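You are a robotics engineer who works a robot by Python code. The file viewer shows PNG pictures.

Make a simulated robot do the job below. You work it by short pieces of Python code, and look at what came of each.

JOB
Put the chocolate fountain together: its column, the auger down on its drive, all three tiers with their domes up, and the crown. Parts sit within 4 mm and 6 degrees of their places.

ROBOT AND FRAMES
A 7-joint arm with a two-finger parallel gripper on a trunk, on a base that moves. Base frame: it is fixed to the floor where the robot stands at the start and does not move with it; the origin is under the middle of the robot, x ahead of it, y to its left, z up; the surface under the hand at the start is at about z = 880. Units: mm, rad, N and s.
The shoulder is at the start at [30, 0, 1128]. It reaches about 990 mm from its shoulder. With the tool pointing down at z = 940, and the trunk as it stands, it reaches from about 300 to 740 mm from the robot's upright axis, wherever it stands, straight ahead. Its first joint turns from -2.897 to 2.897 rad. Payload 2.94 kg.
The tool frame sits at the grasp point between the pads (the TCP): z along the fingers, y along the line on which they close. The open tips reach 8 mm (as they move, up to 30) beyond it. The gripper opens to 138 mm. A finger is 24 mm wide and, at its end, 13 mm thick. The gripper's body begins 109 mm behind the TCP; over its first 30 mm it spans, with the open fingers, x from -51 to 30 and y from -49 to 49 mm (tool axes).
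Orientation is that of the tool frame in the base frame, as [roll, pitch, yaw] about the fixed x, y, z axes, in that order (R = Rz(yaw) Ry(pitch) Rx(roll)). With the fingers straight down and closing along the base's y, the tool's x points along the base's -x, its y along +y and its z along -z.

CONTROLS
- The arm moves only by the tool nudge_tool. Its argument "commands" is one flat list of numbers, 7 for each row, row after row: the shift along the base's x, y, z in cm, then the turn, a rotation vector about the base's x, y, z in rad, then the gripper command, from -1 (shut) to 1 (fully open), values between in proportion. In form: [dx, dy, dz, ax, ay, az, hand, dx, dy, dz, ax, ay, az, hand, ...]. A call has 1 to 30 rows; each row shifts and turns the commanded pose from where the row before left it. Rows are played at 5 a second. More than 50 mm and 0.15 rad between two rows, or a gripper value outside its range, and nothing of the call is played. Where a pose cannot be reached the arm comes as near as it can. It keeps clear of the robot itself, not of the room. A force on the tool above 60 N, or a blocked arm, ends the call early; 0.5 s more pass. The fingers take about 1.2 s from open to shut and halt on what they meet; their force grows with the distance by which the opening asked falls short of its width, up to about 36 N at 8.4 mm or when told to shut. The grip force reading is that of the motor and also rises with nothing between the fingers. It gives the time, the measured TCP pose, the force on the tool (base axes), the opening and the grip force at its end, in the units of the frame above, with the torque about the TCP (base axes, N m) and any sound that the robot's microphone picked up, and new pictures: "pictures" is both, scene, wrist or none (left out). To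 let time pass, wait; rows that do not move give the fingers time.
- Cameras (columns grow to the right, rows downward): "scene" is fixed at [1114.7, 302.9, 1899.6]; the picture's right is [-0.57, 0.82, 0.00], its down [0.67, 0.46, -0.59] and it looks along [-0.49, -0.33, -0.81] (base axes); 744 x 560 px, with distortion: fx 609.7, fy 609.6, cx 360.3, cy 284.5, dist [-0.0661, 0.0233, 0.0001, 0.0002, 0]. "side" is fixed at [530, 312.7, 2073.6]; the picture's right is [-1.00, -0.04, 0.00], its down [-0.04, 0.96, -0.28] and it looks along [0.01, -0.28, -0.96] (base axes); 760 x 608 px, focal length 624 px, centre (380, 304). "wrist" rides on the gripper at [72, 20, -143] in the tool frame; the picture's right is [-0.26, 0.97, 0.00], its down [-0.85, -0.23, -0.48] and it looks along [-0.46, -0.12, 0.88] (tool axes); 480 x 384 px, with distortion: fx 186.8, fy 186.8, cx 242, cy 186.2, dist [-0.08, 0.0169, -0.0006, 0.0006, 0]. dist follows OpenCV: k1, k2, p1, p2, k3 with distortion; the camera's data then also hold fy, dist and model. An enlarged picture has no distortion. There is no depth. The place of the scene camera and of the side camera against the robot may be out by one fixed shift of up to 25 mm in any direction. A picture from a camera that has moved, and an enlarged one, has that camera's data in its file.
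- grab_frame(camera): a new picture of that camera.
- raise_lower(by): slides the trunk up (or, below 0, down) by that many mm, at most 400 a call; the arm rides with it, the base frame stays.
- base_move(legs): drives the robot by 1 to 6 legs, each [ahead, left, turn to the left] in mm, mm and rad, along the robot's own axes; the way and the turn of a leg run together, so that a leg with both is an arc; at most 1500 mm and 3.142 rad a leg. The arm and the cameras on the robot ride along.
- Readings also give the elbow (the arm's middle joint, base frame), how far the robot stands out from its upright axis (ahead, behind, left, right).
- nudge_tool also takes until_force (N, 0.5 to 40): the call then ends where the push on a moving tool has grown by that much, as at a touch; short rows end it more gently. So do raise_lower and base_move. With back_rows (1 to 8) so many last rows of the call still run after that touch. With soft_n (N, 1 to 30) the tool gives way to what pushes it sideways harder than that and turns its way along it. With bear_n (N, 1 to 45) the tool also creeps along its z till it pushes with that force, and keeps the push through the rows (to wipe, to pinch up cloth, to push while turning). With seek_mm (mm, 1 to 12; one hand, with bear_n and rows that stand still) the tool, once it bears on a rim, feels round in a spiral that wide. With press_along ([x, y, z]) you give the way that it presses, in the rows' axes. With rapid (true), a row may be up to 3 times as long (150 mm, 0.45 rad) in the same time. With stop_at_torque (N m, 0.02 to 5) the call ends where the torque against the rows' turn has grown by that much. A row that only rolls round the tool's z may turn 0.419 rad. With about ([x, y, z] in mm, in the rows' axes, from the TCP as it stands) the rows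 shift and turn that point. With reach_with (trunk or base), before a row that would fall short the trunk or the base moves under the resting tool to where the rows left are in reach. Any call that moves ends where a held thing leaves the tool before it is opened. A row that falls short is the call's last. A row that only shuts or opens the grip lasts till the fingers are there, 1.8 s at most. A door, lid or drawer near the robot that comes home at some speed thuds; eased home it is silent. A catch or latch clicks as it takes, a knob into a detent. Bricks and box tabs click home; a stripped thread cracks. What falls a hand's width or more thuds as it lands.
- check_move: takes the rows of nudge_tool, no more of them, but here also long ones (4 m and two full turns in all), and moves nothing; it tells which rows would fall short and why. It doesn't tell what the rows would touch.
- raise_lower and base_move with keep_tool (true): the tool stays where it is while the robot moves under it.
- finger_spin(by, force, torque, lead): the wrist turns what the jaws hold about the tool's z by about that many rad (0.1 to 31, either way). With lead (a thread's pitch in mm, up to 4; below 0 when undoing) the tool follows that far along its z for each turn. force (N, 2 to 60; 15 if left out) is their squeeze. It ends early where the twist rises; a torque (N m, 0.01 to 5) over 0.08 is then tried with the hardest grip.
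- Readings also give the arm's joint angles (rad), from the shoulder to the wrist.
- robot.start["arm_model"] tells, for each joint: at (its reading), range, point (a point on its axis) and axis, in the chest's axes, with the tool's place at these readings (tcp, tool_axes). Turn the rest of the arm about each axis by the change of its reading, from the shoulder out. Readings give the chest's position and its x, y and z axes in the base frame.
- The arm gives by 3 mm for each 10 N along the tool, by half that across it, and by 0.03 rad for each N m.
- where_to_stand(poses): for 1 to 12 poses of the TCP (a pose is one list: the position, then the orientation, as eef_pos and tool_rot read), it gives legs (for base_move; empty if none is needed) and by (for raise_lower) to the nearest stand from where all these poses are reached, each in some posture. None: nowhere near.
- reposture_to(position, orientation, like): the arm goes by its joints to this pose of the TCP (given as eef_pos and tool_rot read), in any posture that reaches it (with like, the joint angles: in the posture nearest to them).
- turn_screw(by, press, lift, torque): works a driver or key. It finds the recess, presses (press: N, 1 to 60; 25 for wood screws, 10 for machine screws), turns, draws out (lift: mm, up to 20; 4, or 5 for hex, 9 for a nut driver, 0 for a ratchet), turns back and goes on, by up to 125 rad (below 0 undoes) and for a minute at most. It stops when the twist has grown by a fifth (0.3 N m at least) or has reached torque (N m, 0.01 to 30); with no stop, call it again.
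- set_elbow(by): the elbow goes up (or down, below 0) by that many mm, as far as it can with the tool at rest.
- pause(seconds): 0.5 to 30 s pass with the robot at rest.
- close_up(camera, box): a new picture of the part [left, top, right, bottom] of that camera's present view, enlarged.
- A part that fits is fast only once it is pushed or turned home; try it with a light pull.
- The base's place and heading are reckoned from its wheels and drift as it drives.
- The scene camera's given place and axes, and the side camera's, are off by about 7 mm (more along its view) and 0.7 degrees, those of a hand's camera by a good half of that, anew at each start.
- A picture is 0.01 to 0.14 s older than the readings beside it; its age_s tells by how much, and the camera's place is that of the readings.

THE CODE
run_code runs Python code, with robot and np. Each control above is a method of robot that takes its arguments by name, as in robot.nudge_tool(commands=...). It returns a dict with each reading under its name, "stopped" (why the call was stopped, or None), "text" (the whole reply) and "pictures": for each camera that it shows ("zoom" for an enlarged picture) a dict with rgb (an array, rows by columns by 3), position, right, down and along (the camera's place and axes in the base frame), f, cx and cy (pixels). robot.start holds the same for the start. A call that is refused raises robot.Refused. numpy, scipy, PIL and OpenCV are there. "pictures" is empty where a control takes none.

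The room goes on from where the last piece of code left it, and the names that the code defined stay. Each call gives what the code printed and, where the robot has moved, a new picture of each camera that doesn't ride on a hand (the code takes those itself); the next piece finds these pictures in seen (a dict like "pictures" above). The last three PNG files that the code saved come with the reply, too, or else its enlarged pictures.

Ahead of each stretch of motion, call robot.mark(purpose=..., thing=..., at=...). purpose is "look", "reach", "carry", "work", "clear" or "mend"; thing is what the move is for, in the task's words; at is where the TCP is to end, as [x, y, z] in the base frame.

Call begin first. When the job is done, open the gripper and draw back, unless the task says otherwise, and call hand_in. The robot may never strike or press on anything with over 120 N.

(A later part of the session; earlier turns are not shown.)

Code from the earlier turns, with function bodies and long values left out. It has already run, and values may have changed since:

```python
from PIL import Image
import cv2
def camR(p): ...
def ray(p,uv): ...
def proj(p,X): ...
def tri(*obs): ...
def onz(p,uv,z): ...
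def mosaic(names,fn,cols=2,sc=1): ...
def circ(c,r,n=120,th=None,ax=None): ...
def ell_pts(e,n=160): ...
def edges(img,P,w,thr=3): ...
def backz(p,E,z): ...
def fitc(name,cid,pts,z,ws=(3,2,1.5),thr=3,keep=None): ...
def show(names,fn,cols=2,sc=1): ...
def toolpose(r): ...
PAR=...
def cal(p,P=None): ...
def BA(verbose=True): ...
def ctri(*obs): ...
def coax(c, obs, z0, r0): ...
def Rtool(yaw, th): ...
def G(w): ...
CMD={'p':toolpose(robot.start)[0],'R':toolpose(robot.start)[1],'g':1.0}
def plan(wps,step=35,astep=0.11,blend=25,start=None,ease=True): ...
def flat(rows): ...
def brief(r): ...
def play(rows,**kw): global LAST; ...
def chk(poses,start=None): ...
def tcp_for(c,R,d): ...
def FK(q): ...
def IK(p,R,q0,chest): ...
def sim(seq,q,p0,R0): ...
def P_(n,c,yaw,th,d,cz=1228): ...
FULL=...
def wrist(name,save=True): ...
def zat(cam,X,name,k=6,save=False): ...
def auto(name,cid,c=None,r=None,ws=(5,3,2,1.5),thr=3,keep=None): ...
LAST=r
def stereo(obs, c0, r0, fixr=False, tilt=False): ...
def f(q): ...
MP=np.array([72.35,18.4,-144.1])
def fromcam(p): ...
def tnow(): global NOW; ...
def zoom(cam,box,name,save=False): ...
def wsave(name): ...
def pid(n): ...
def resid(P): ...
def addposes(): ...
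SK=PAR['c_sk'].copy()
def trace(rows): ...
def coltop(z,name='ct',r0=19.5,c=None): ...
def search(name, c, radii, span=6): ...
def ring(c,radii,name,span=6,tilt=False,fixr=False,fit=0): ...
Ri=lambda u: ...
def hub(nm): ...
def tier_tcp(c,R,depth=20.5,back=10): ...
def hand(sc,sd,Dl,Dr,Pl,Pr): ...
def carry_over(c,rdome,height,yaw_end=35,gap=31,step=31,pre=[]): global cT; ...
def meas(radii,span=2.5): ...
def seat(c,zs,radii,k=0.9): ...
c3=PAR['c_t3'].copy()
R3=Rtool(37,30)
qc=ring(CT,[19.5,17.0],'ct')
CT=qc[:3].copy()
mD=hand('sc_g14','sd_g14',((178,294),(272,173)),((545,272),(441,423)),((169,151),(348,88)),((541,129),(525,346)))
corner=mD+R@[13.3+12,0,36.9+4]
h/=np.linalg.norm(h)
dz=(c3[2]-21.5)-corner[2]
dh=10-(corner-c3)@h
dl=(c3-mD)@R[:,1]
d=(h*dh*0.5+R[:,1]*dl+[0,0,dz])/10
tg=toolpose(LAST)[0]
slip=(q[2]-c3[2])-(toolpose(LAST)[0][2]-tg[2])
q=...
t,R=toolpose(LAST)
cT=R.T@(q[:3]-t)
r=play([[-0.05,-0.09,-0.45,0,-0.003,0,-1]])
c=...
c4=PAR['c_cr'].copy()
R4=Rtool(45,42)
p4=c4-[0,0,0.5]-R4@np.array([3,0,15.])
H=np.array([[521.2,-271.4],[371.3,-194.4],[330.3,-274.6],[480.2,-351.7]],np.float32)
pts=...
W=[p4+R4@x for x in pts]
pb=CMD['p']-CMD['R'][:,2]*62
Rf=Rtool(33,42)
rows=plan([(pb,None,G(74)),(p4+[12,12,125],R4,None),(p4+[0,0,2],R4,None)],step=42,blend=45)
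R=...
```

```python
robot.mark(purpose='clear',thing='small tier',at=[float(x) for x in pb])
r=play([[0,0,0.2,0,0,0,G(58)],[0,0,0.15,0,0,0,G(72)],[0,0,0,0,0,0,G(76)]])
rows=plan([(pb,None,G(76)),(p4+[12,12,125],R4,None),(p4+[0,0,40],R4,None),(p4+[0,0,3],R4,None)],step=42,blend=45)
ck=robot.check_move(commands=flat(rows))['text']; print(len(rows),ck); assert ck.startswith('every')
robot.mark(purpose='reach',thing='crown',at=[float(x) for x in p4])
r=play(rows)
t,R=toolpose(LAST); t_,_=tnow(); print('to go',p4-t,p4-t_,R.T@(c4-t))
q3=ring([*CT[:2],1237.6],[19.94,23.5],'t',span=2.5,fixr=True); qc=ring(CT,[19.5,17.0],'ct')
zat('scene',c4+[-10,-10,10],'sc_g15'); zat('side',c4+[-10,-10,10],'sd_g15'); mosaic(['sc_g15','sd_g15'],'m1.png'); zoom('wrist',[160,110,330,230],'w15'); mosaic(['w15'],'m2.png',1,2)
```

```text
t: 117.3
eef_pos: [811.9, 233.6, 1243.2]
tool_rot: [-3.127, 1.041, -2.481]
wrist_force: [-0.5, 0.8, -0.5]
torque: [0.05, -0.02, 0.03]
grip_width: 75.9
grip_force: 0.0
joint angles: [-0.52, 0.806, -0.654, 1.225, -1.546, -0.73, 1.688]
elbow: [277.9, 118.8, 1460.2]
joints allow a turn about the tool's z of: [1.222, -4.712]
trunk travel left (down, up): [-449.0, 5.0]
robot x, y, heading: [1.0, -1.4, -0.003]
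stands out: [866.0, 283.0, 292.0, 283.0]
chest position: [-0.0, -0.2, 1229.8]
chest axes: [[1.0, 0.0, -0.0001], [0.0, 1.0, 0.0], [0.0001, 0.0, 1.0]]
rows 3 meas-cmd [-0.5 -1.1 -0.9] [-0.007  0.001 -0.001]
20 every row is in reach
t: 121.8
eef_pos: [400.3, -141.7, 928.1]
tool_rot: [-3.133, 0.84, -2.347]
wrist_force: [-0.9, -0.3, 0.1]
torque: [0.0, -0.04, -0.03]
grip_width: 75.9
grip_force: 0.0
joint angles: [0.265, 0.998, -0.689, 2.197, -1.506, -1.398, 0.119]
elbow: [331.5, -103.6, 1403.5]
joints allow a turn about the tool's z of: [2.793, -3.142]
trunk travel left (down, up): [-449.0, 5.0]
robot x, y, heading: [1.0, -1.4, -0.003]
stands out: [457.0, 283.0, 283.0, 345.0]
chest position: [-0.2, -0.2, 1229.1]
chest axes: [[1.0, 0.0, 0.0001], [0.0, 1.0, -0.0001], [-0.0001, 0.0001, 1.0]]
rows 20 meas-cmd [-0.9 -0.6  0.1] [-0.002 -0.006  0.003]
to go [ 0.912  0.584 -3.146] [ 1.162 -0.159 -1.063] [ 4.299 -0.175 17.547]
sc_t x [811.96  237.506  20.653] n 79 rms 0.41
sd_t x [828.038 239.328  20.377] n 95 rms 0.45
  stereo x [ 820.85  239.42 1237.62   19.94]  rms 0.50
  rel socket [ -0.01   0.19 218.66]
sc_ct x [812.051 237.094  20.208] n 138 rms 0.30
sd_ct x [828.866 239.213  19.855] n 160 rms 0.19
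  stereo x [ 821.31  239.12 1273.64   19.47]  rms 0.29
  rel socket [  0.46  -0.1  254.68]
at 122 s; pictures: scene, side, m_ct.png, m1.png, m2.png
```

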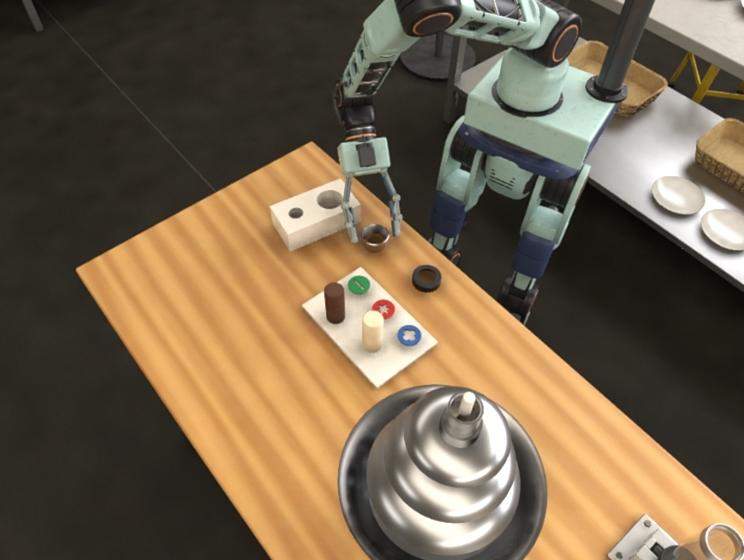

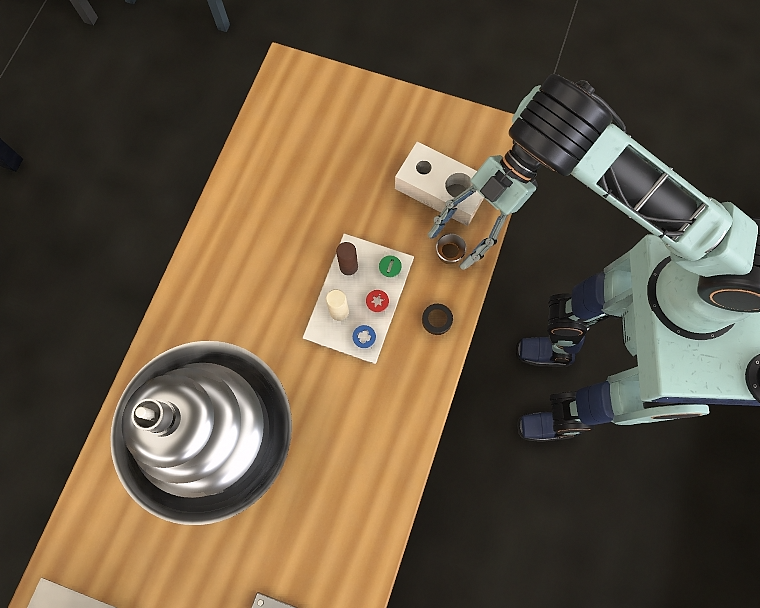

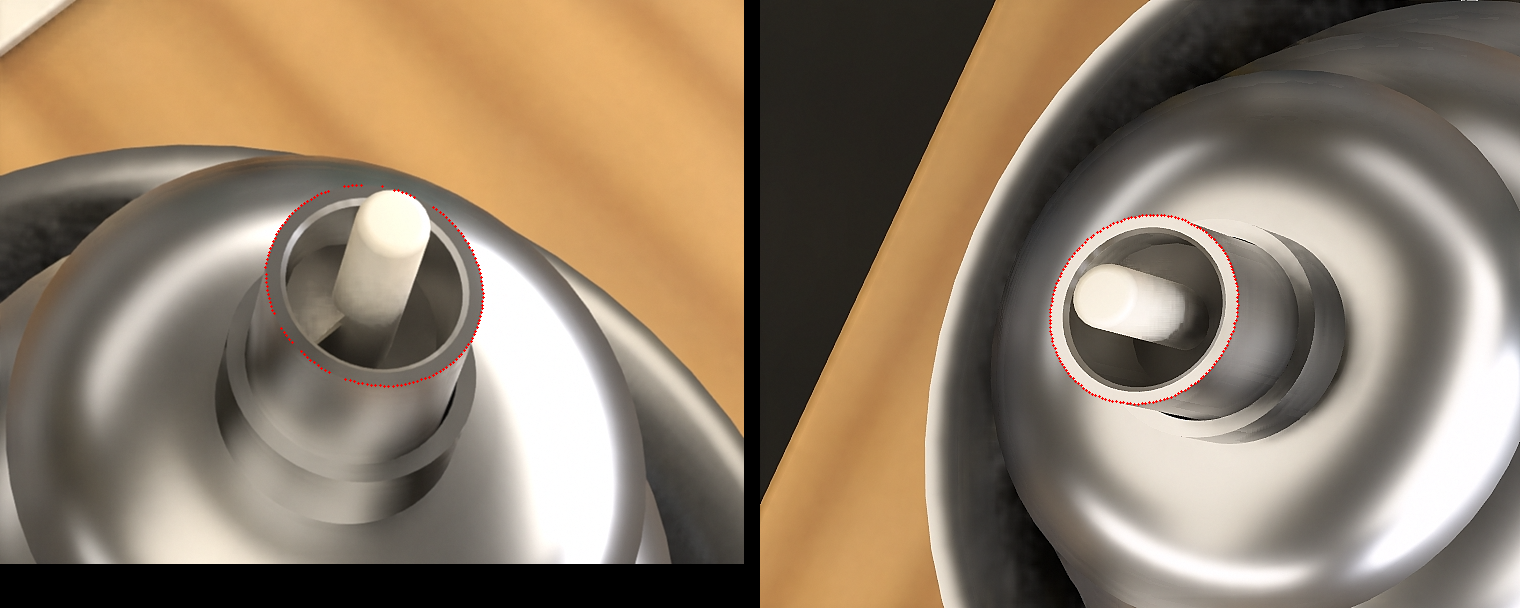

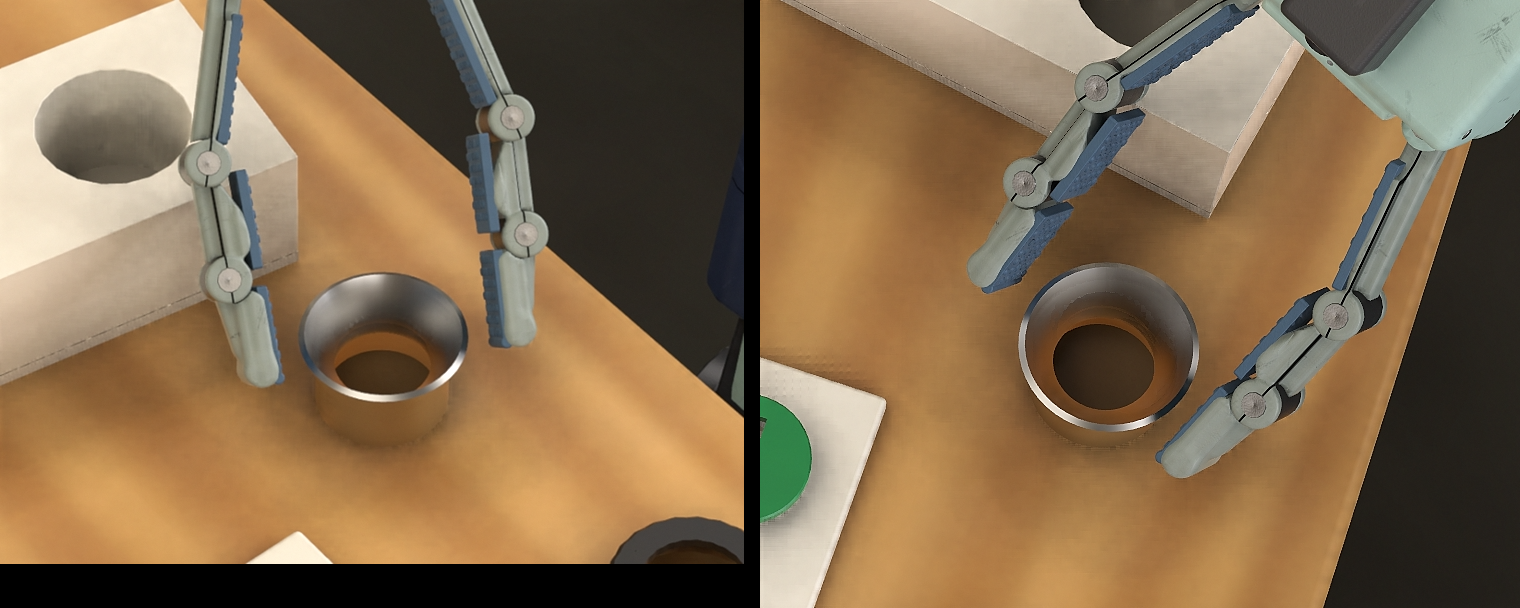

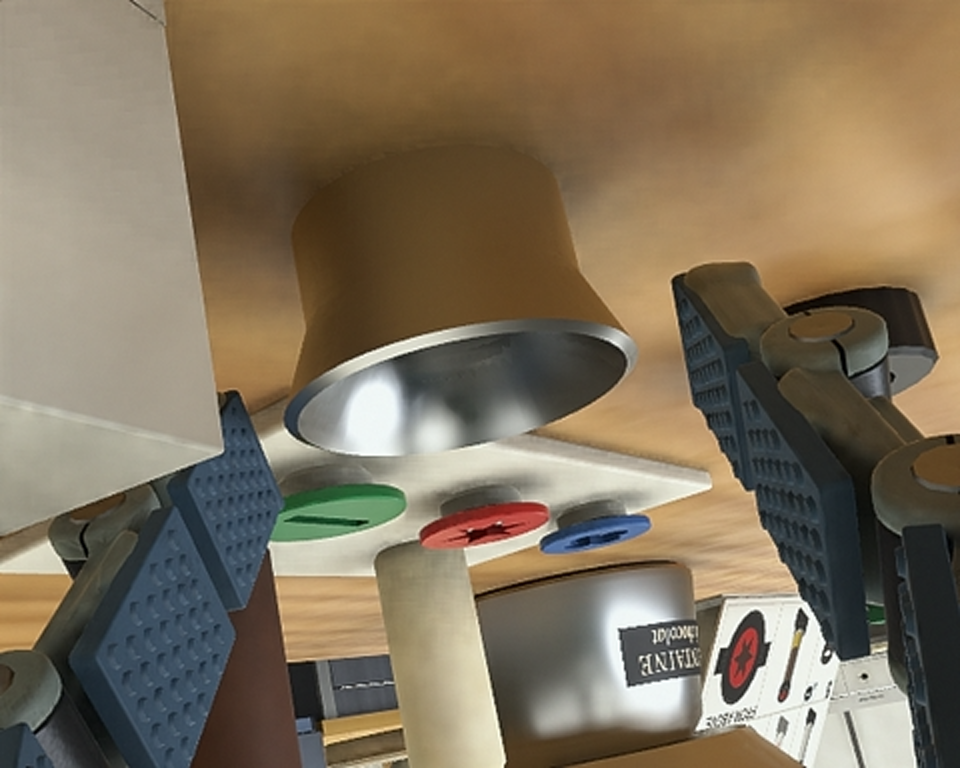

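```python
mD=hand('sc_g15','sd_g15',((228,281),(264,184)),((526,235),(493,405)),((208,163),(337,88)),((512,118),(577,315)))
t,R=toolpose(LAST); rel=R.T@(c4-mD); print(rel-[13.3,0,11.8])
d=(R[:,1]*rel[1]+[0,0,-4.5])/10; assert np.linalg.norm(d)<0.55
r=play([[*d,0,0,0,G(70)],[0,0,0,0,0,0,-1]])
tnow(); zoom('wrist',[160,110,330,230],'wa'); tg=toolpose(LAST)[0]
assert 50<r['grip_width']<62
robot.mark(purpose='carry',thing='crown',at=[float(x) for x in np.r_[CT[:2],1291]-Rf@np.array([1,0,14.])])
r=play(plan([(CMD['p']+[4,4,55],None,None)],step=16))
t,R=tnow(); zoom('wrist',[160,110,330,230],'wb'); mosaic(['wa','wb'],'m2.png',2,1.5)
q=ring(c4+[4,4,55],[29.5,27.5],'t',tilt=True)
print('slip',(q[2]-c4[2])-(toolpose(LAST)[0][2]-tg[2]))
```

```text
[[0.2, 0.2], [0.1, 0.1], [0.1, 0.1], [0.2, 0.2]]
D mid in tool [-12.449  -0.623  -9.404] P mid [-11.974  -0.478 -49.714]
[ 3.449  0.448 15.151]
t: 122.9
eef_pos: [400.9, -140.4, 923.2]
tool_rot: [-3.137, 0.835, -2.351]
wrist_force: [-0.1, -0.2, 1.1]
torque: [0.02, -0.03, -0.01]
grip_width: 57.6
grip_force: 35.2
joint angles: [0.264, 1.005, -0.684, 2.197, -1.497, -1.391, 0.113]
elbow: [334.2, -103.8, 1398.9]
joints allow a turn about the tool's z of: [2.793, -3.142]
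trunk travel left (down, up): [-449.0, 5.0]
robot x, y, heading: [1.0, -1.4, -0.003]
stands out: [451.0, 283.0, 283.0, 344.0]
chest position: [-0.1, -0.2, 1229.1]
chest axes: [[1.0, 0.0, 0.0], [0.0, 1.0, 0.0], [0.0, 0.0, 1.0]]
rows 2 meas-cmd [ 0.   0.4 -0.3] [-0.004 -0.     0.002]
t: 124.4
eef_pos: [402.6, -137.4, 977.3]
tool_rot: [-3.135, 0.834, -2.349]
wrist_force: [0.4, -0.9, -0.4]
torque: [0.02, 0.0, -0.01]
grip_width: 57.6
grip_force: 35.9
joint angles: [0.195, 0.859, -0.771, 2.246, -1.59, -1.389, 0.213]
elbow: [306.4, -82.5, 1444.7]
joints allow a turn about the tool's z of: [2.793, -3.142]
trunk travel left (down, up): [-449.0, 5.0]
robot x, y, heading: [1.0, -1.4, -0.003]
stands out: [454.0, 283.0, 283.0, 340.0]
chest position: [-0.1, -0.2, 1229.1]
chest axes: [[1.0, 0.0, 0.0], [0.0, 1.0, 0.0], [0.0, 0.0, 1.0]]
rows 6 meas-cmd [-2.3 -0.6 -1.2] [-0.006 -0.001  0.002]
sc_t x [ 398.058 -150.089   30.333] n 149 rms 0.40
sd_t x [ 408.388 -139.704   30.064] n 147 rms 0.40
  stereo x [ 410.03 -130.89  967.59   29.46] [0.    0.002] rms 0.38
  rel socket [-410.83 -370.12  -51.37]
slip 0.2985371922408149
at 124 s; pictures: scene, side, m2.png, m_t.png
```

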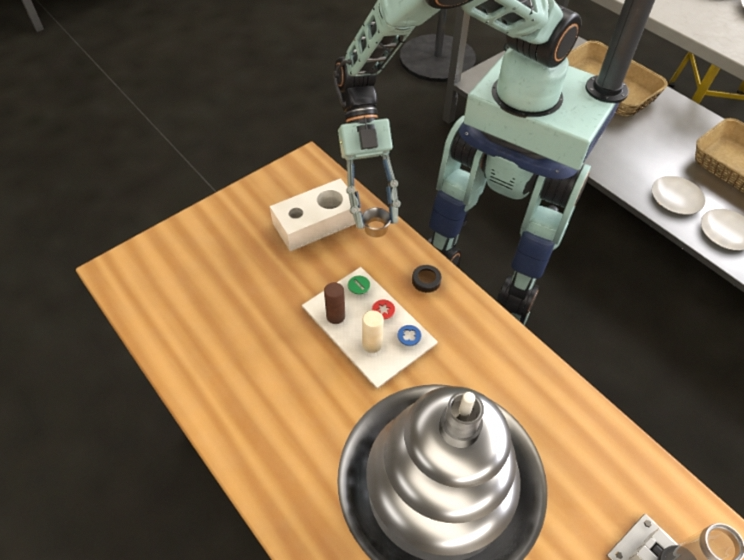

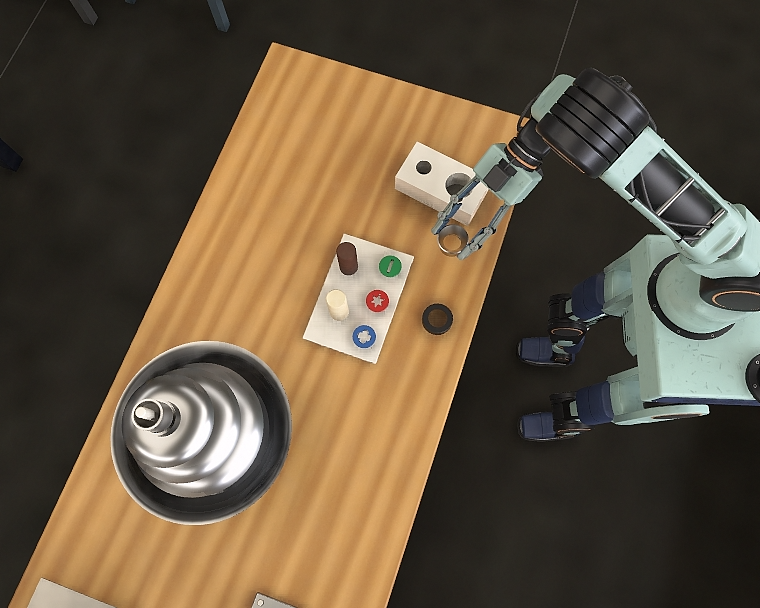

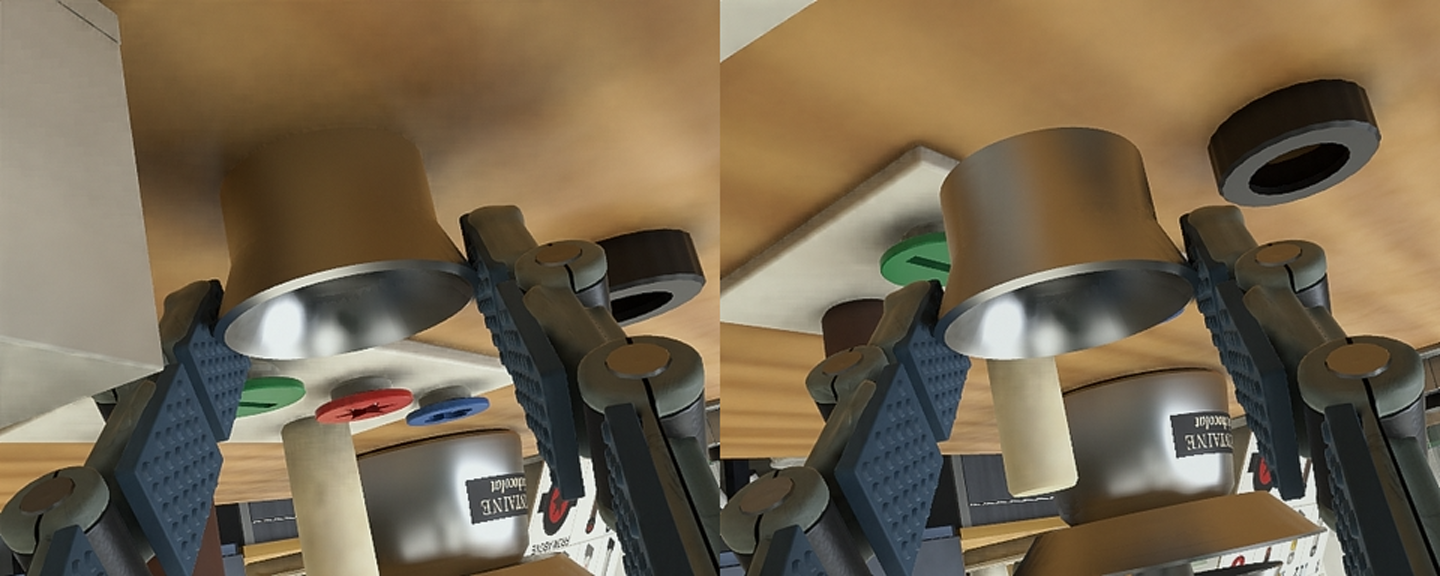

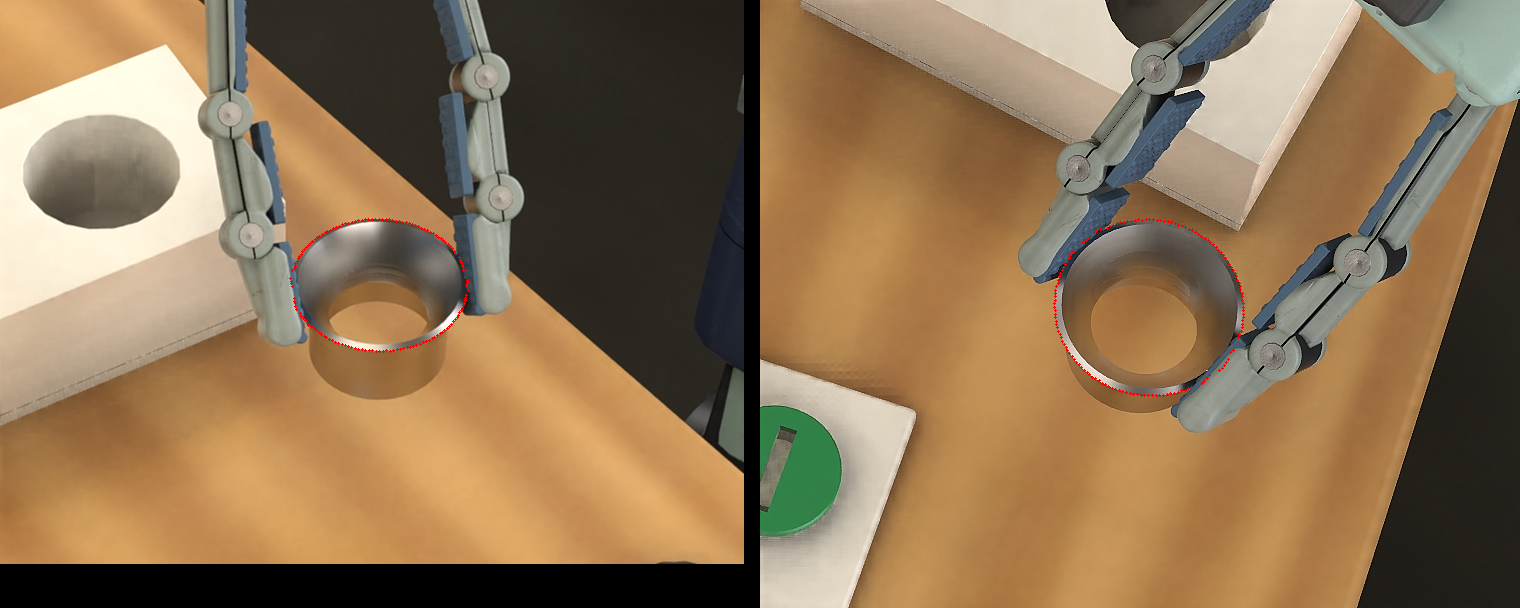

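```python
CT=qc[:3].copy()
rows=carry_over(q[:3],38,31,yaw_end=33,gap=42,step=28)
r=play(rows)
t,R=toolpose(LAST); tnow(); zoom('wrist',[160,110,330,230],'wc'); mosaic(['wb','wc'],'m2.png',2,1.5)
q=ring(t+R@cT,[29.48,27.5],'t',tilt=True); print(q[:3]-CT)
```

```text
(229 -104) (207 -87) (186 -70) (164 -52) (143 -35) (121 -18) (100 -1) (77 13) (52 19) (25 18) (3 12) (0 -4) (0 -13) 28 every row is in reach
t: 130.6
eef_pos: [813.1, 233.6, 1326.4]
tool_rot: [-3.133, 0.828, -2.555]
wrist_force: [-0.7, 0.7, 0.5]
torque: [-0.04, 0.04, 0.0]
grip_width: 57.6
grip_force: 35.4
joint angles: [-0.504, 0.89, -0.869, 0.742, -1.979, -1.033, 2.402]
elbow: [300.0, 119.1, 1437.3]
joints allow a turn about the tool's z of: [0.524, -5.585]
trunk travel left (down, up): [-449.0, 5.0]
robot x, y, heading: [1.0, -1.4, -0.003]
stands out: [860.0, 283.0, 284.0, 283.0]
chest position: [-0.1, -0.2, 1229.0]
chest axes: [[1.0, 0.0, 0.0], [0.0, 1.0, 0.0], [0.0, 0.0, 1.0]]
rows 28 meas-cmd [ 0.4 -0.7  1. ] [-0.004  0.004  0.002]
sc_t x [810.882 235.926  30.652] n 142 rms 0.47
sd_t x [827.789 238.338  29.952] n 130 rms 0.46
  stereo x [ 820.14  238.03 1315.46   29.45] [ 0.005 -0.   ] rms 0.36
  rel socket [ -0.71  -1.2  296.5 ]
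[-1.164 -1.098 41.821]
at 131 s; pictures: scene, side, m2.png, m_t.png
```

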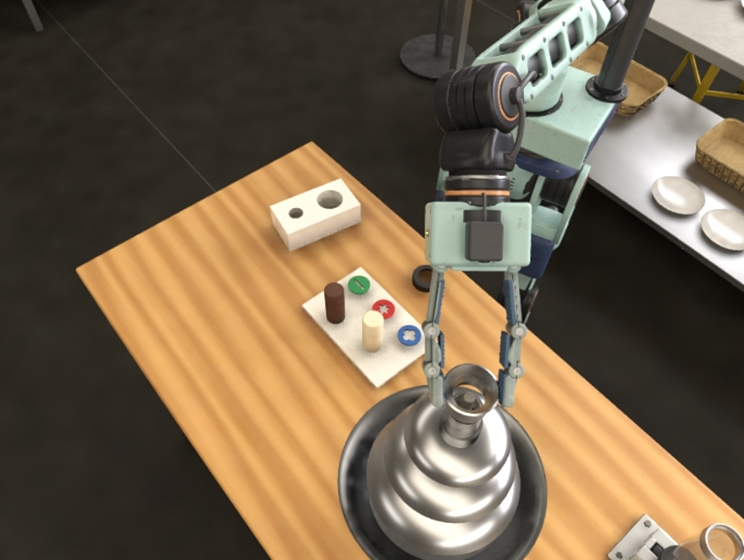

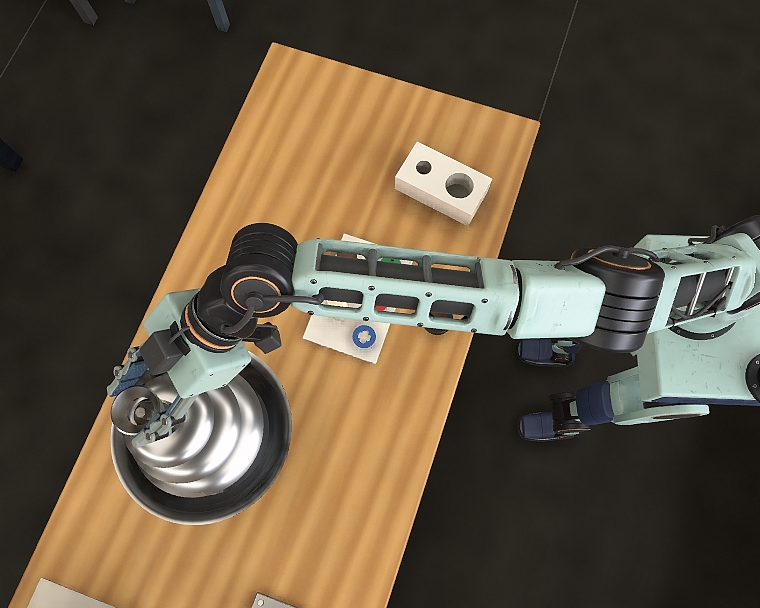

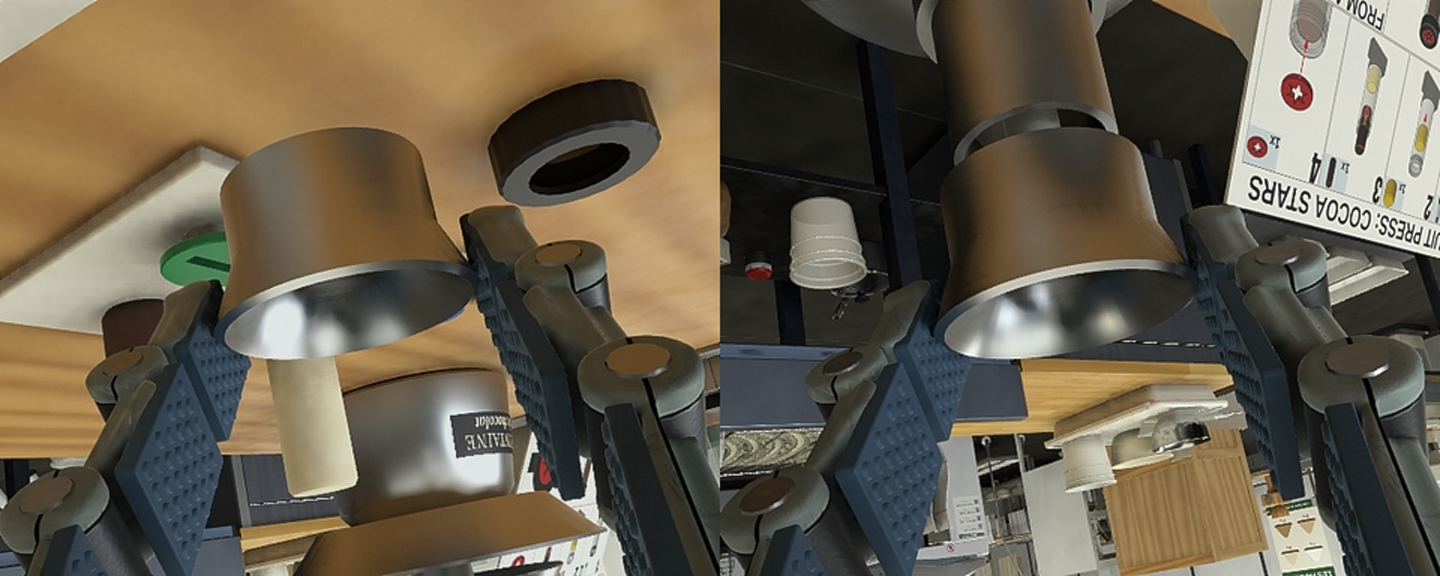

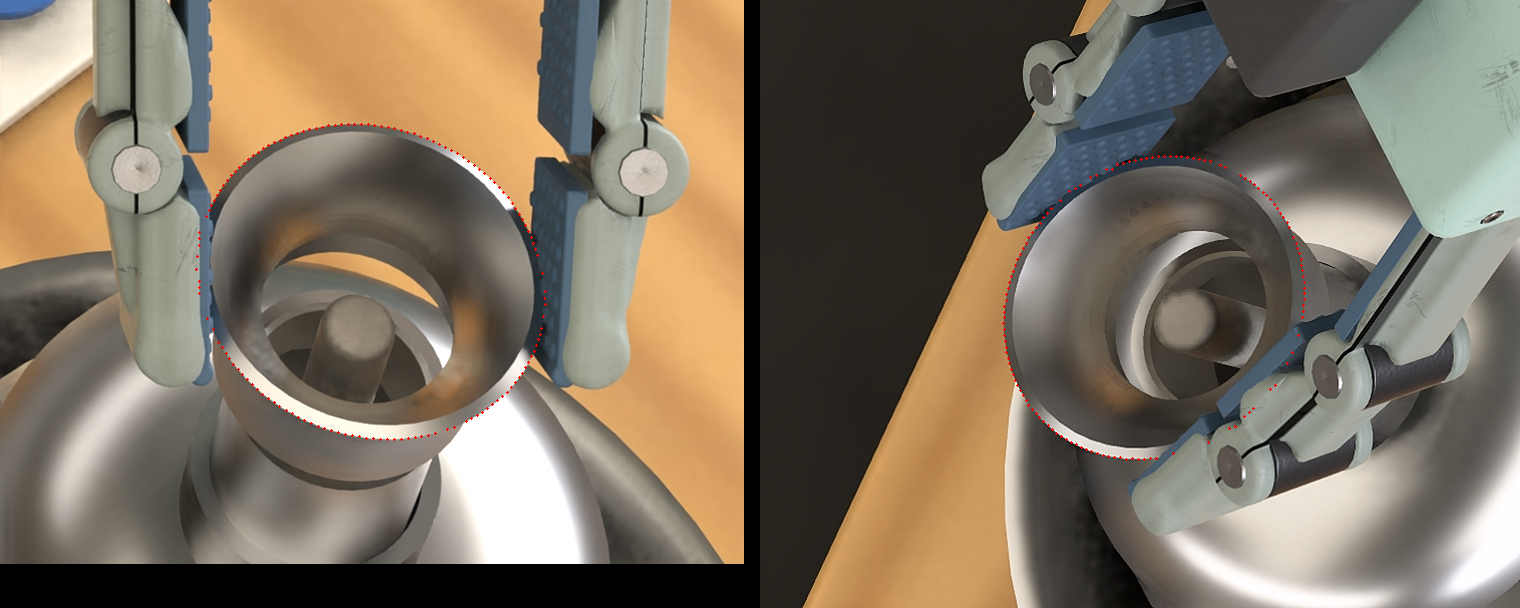

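```python
t,R=toolpose(LAST); cT=R.T@(q[:3]-t)
r=play([[0.12,0.1,-0.35,0,-0.002,0,-1],[0,0,-0.25,0,0,0,-1]])
c=meas([29.47,27.5])
if np.hypot(*(c-CT)[:2])<1.4:
    d=(CT-c)[:2]/10*0.9; tot=c[2]-CT[2]-12
    r=play([[d[0],d[1],-0.1,0,0,0,-1]]+[[0,0,-(tot-1)/110,0,0,0,-1]]*11,until_force=4)
    c=meas([29.47,27.5]); zoom('wrist',[160,110,330,230],'wd'); mosaic(['wc','wd'],'m2.png',2,1.5)
```

```text
t: 131.3
eef_pos: [812.3, 235.3, 1318.0]
tool_rot: [-3.134, 0.828, -2.554]
wrist_force: [0.1, 0.1, -1.1]
torque: [0.02, -0.01, 0.04]
grip_width: 57.6
grip_force: 36.0
joint angles: [-0.511, 0.892, -0.866, 0.761, -1.974, -1.019, 2.386]
elbow: [302.2, 119.9, 1435.7]
joints allow a turn about the tool's z of: [0.524, -5.585]
trunk travel left (down, up): [-449.0, 5.0]
robot x, y, heading: [1.0, -1.4, -0.003]
stands out: [860.0, 283.0, 286.0, 283.0]
chest position: [-0.0, -0.2, 1229.0]
chest axes: [[1.0, 0.0, -0.0001], [0.0, 1.0, 0.0], [0.0001, 0.0, 1.0]]
rows 2 meas-cmd [-1.6  0.  -1.4] [-0.004  0.007  0.004]
sc_t x [810.663 237.031  30.779] n 144 rms 0.49
sd_t x [829.635 239.417  30.044] n 126 rms 0.45
  stereo x [ 821.07  239.34 1308.38   29.47]  rms 0.46
  rel socket [  0.22   0.11 289.42]
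OFF [-0.235  0.215 34.735]
t: 134.3
eef_pos: [815.0, 234.8, 1301.9]
tool_rot: [-3.133, 0.829, -2.555]
wrist_force: [-0.8, 0.6, 1.5]
torque: [0.01, -0.01, 0.01]
grip_width: 57.6
grip_force: 35.5
joint angles: [-0.522, 0.897, -0.857, 0.806, -1.96, -0.988, 2.351]
elbow: [299.8, 124.9, 1436.0]
joints allow a turn about the tool's z of: [0.698, -5.585]
trunk travel left (down, up): [-449.0, 5.0]
robot x, y, heading: [1.0, -1.4, -0.003]
stands out: [862.0, 283.0, 286.0, 283.0]
chest position: [0.4, -0.5, 1227.3]
chest axes: [[1.0, 0.0, 0.0003], [0.0, 1.0, 0.0001], [-0.0003, -0.0001, 1.0]]
stopped in row 12: the force on the tool changed by as much as was asked; the commanded pose now lies on the row's line, as far along as the tool got
rows 12 meas-cmd [ 0.9 -0.3  5.3] [-0.004  0.005  0.002]
sc_t x [812.627 237.194  30.747] n 141 rms 0.53
sd_t x [830.661 239.427  30.022] n 128 rms 0.44
  stereo x [ 822.5   239.36 1291.83   29.47]  rms 0.50
  rel socket [  1.65   0.13 272.87]
OFF [ 1.196  0.233 18.187]
at 134 s; pictures: scene, side, m_t.png, m2.png
```

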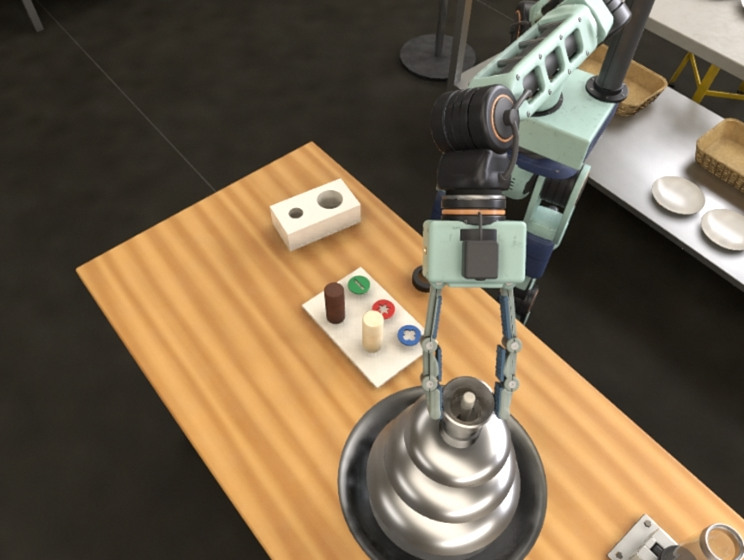

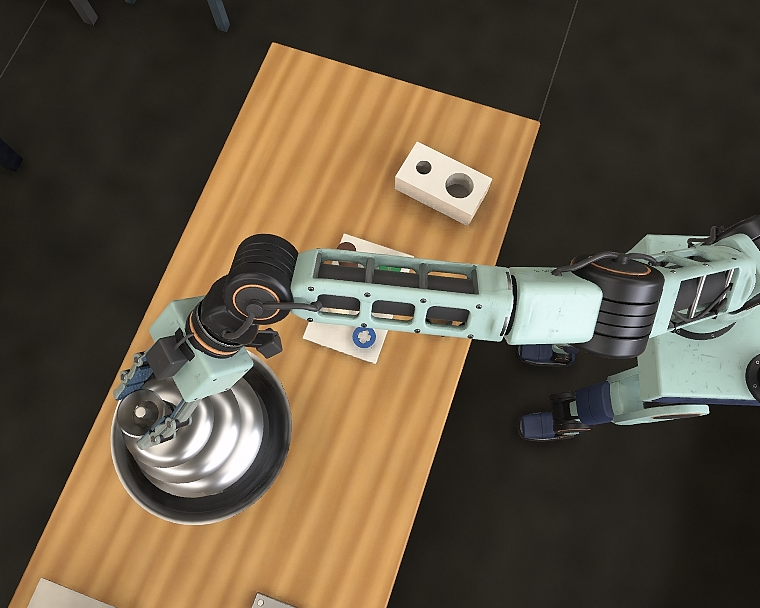

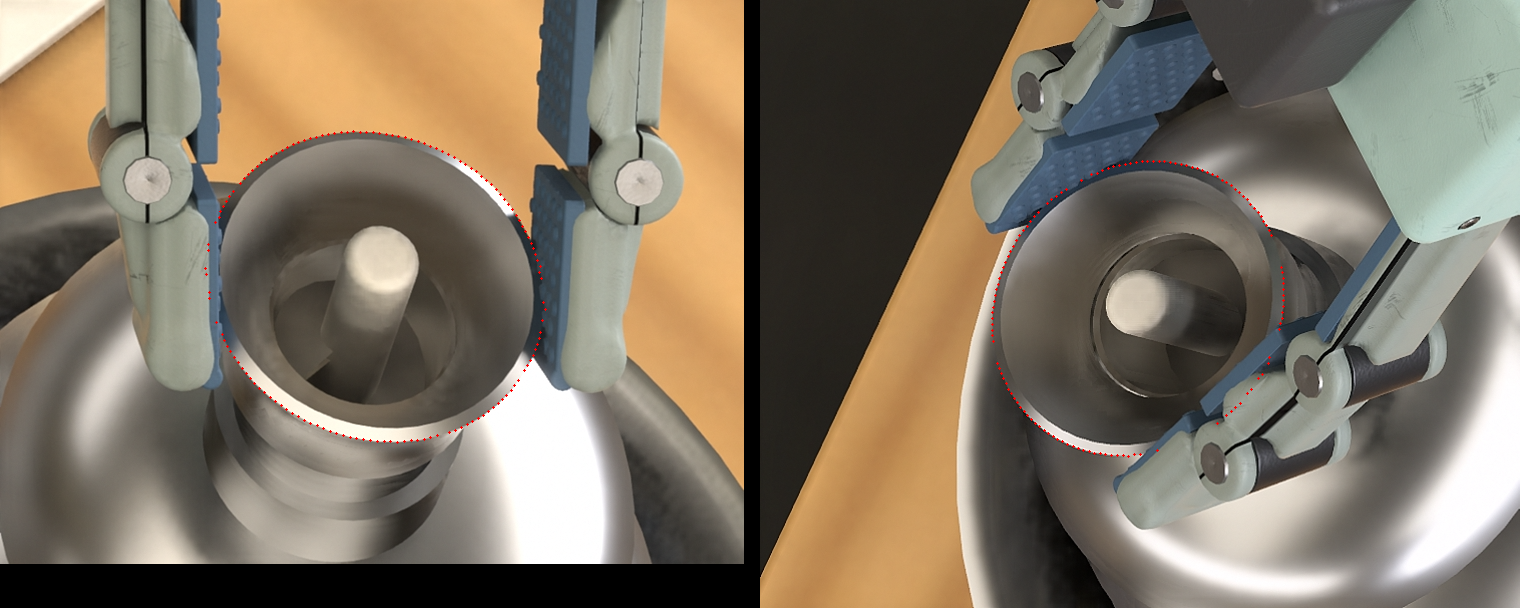

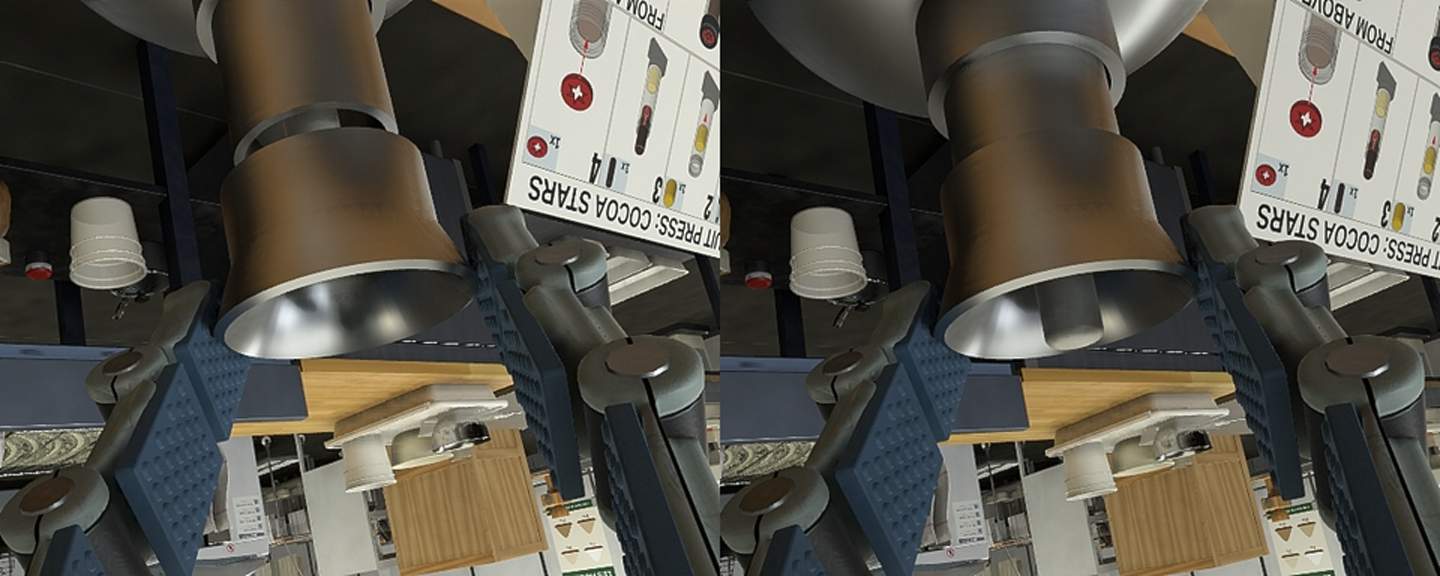

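```python
h=CMD['R'][:,2]*[1,1,0]; h/=np.linalg.norm(h)
pb=CMD['p']-h*60+[0,0,30]; pc=CMD['p']-h*190+[0,0,45]
robot.mark(purpose='clear',thing='crown',at=[float(x) for x in pc])
r=play([[0,0,0.05,0,0,0,G(70)],[0,0,0.05,0,0,0,G(86)],[0,0,0,0,0,0,G(96)]])
r=play(plan([(pb,None,G(120)),(pc,None,1.0)],step=36))
t,R=tnow()
q4=ring([*CT[:2],1291.8],[29.47,27.5],'t',tilt=True,span=3)
for nm,z,rad in(('t1',1107.6-54,104.5),('t2',1172.7-47.8,83.6),('t3',1237.6-41.5,62.8)):
    zoom('scene',[330,370,560,560],'sc_f'); zoom('side',[100,330,310,530],'sd_f'); c=np.r_[CT[:2],z]
    for n,dv in(('sc_f',(-0.25,1)),('sd_f',(1,0.27))):
        u=proj(cal(n),c)[0]; auto(n,'x',c,rad,ws=(4,2,1.5),keep=lambda E:(E-u)@np.array(dv)>0)
    x=stereo([('sc_f','x'),('sd_f','x')],c,rad,tilt=True); print(nm,'rim rel',(x[:3]-[*SK[:2],z]).round(1),'tilt deg',np.degrees(np.hypot(*x[4:])).round(2))
mosaic(['sc_f','sd_f'],'m1.png')
Image.fromarray(FULL['wrist']['rgb'][::-1,::-1]).resize((960,768),Image.LANCZOS).save('m2.png')
```

```text
t: 135.6
eef_pos: [814.0, 235.7, 1301.8]
tool_rot: [-3.133, 0.829, -2.555]
wrist_force: [-0.2, -0.8, -0.6]
torque: [0.0, -0.01, 0.01]
grip_width: 96.6
grip_force: 0.1
joint angles: [-0.522, 0.897, -0.857, 0.803, -1.96, -0.99, 2.353]
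elbow: [298.0, 126.5, 1436.9]
joints allow a turn about the tool's z of: [0.698, -5.585]
trunk travel left (down, up): [-449.0, 5.0]
robot x, y, heading: [1.0, -1.4, -0.003]
stands out: [869.0, 283.0, 300.0, 283.0]
chest position: [0.7, -0.4, 1227.4]
chest axes: [[1.0, 0.0, 0.0], [0.0, 1.0, 0.0], [0.0, 0.0, 1.0]]
rows 3 meas-cmd [-1.   0.9 -1.1] [0. 0. 0.]
t: 137.7
eef_pos: [656.7, 133.3, 1344.5]
tool_rot: [-3.126, 0.833, -2.548]
wrist_force: [-0.4, 0.0, -0.7]
torque: [0.02, 0.03, -0.02]
grip_width: 136.3
grip_force: 0.1
joint angles: [-0.84, 0.328, -0.997, 1.592, -2.117, -0.85, 2.016]
elbow: [141.1, 77.0, 1561.9]
joints allow a turn about the tool's z of: [1.047, -5.236]
trunk travel left (down, up): [-449.0, 5.0]
robot x, y, heading: [1.0, -1.4, -0.003]
stands out: [712.0, 283.0, 283.0, 283.0]
chest position: [0.8, -0.3, 1227.4]
chest axes: [[1.0, 0.0, -0.0001], [0.0, 1.0, -0.0001], [0.0001, 0.0001, 1.0]]
rows 8 meas-cmd [ 1.2  1.8 -2.4] [-0.002 -0.006  0.002]
sc_t x [812.426 236.976  30.662] n 145 rms 0.36
sd_t x [829.653 239.166  30.035] n 152 rms 0.24
  stereo x [ 821.87  239.02 1291.72   29.49] [ 0.    -0.005] rms 0.27
  rel socket [  1.01  -0.21 272.76]
sc_f x [813.653 237.158 107.951] n 76 rms 0.17
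sd_f x [827.647 237.731 106.725] n 79 rms 0.29
  stereo x [ 821.82  238.94 1055.41  104.86] [-0.    -0.002] rms 0.23
t1 rim rel [ 1.  -0.3  1.8] tilt deg 0.13
sc_f x [812.134 236.969  86.54 ] n 66 rms 0.16
sd_f x [827.8   237.965  85.643] n 73 rms 0.57
  stereo x [ 820.81  238.91 1127.2    83.86] [ 0.002 -0.001] rms 0.45
t2 rim rel [-0.  -0.3  2.3] tilt deg 0.14
sc_f x [811.766 237.383  65.   ] n 76 rms 0.30
sd_f x [828.16  238.926  64.168] n 74 rms 0.17
  stereo x [ 820.71  239.39 1197.62   62.85] [0.004 0.003] rms 0.23
t3 rim rel [-0.1  0.2  1.5] tilt deg 0.28
at 138 s; pictures: scene, side, m_t.png, m1.png, m2.png
```

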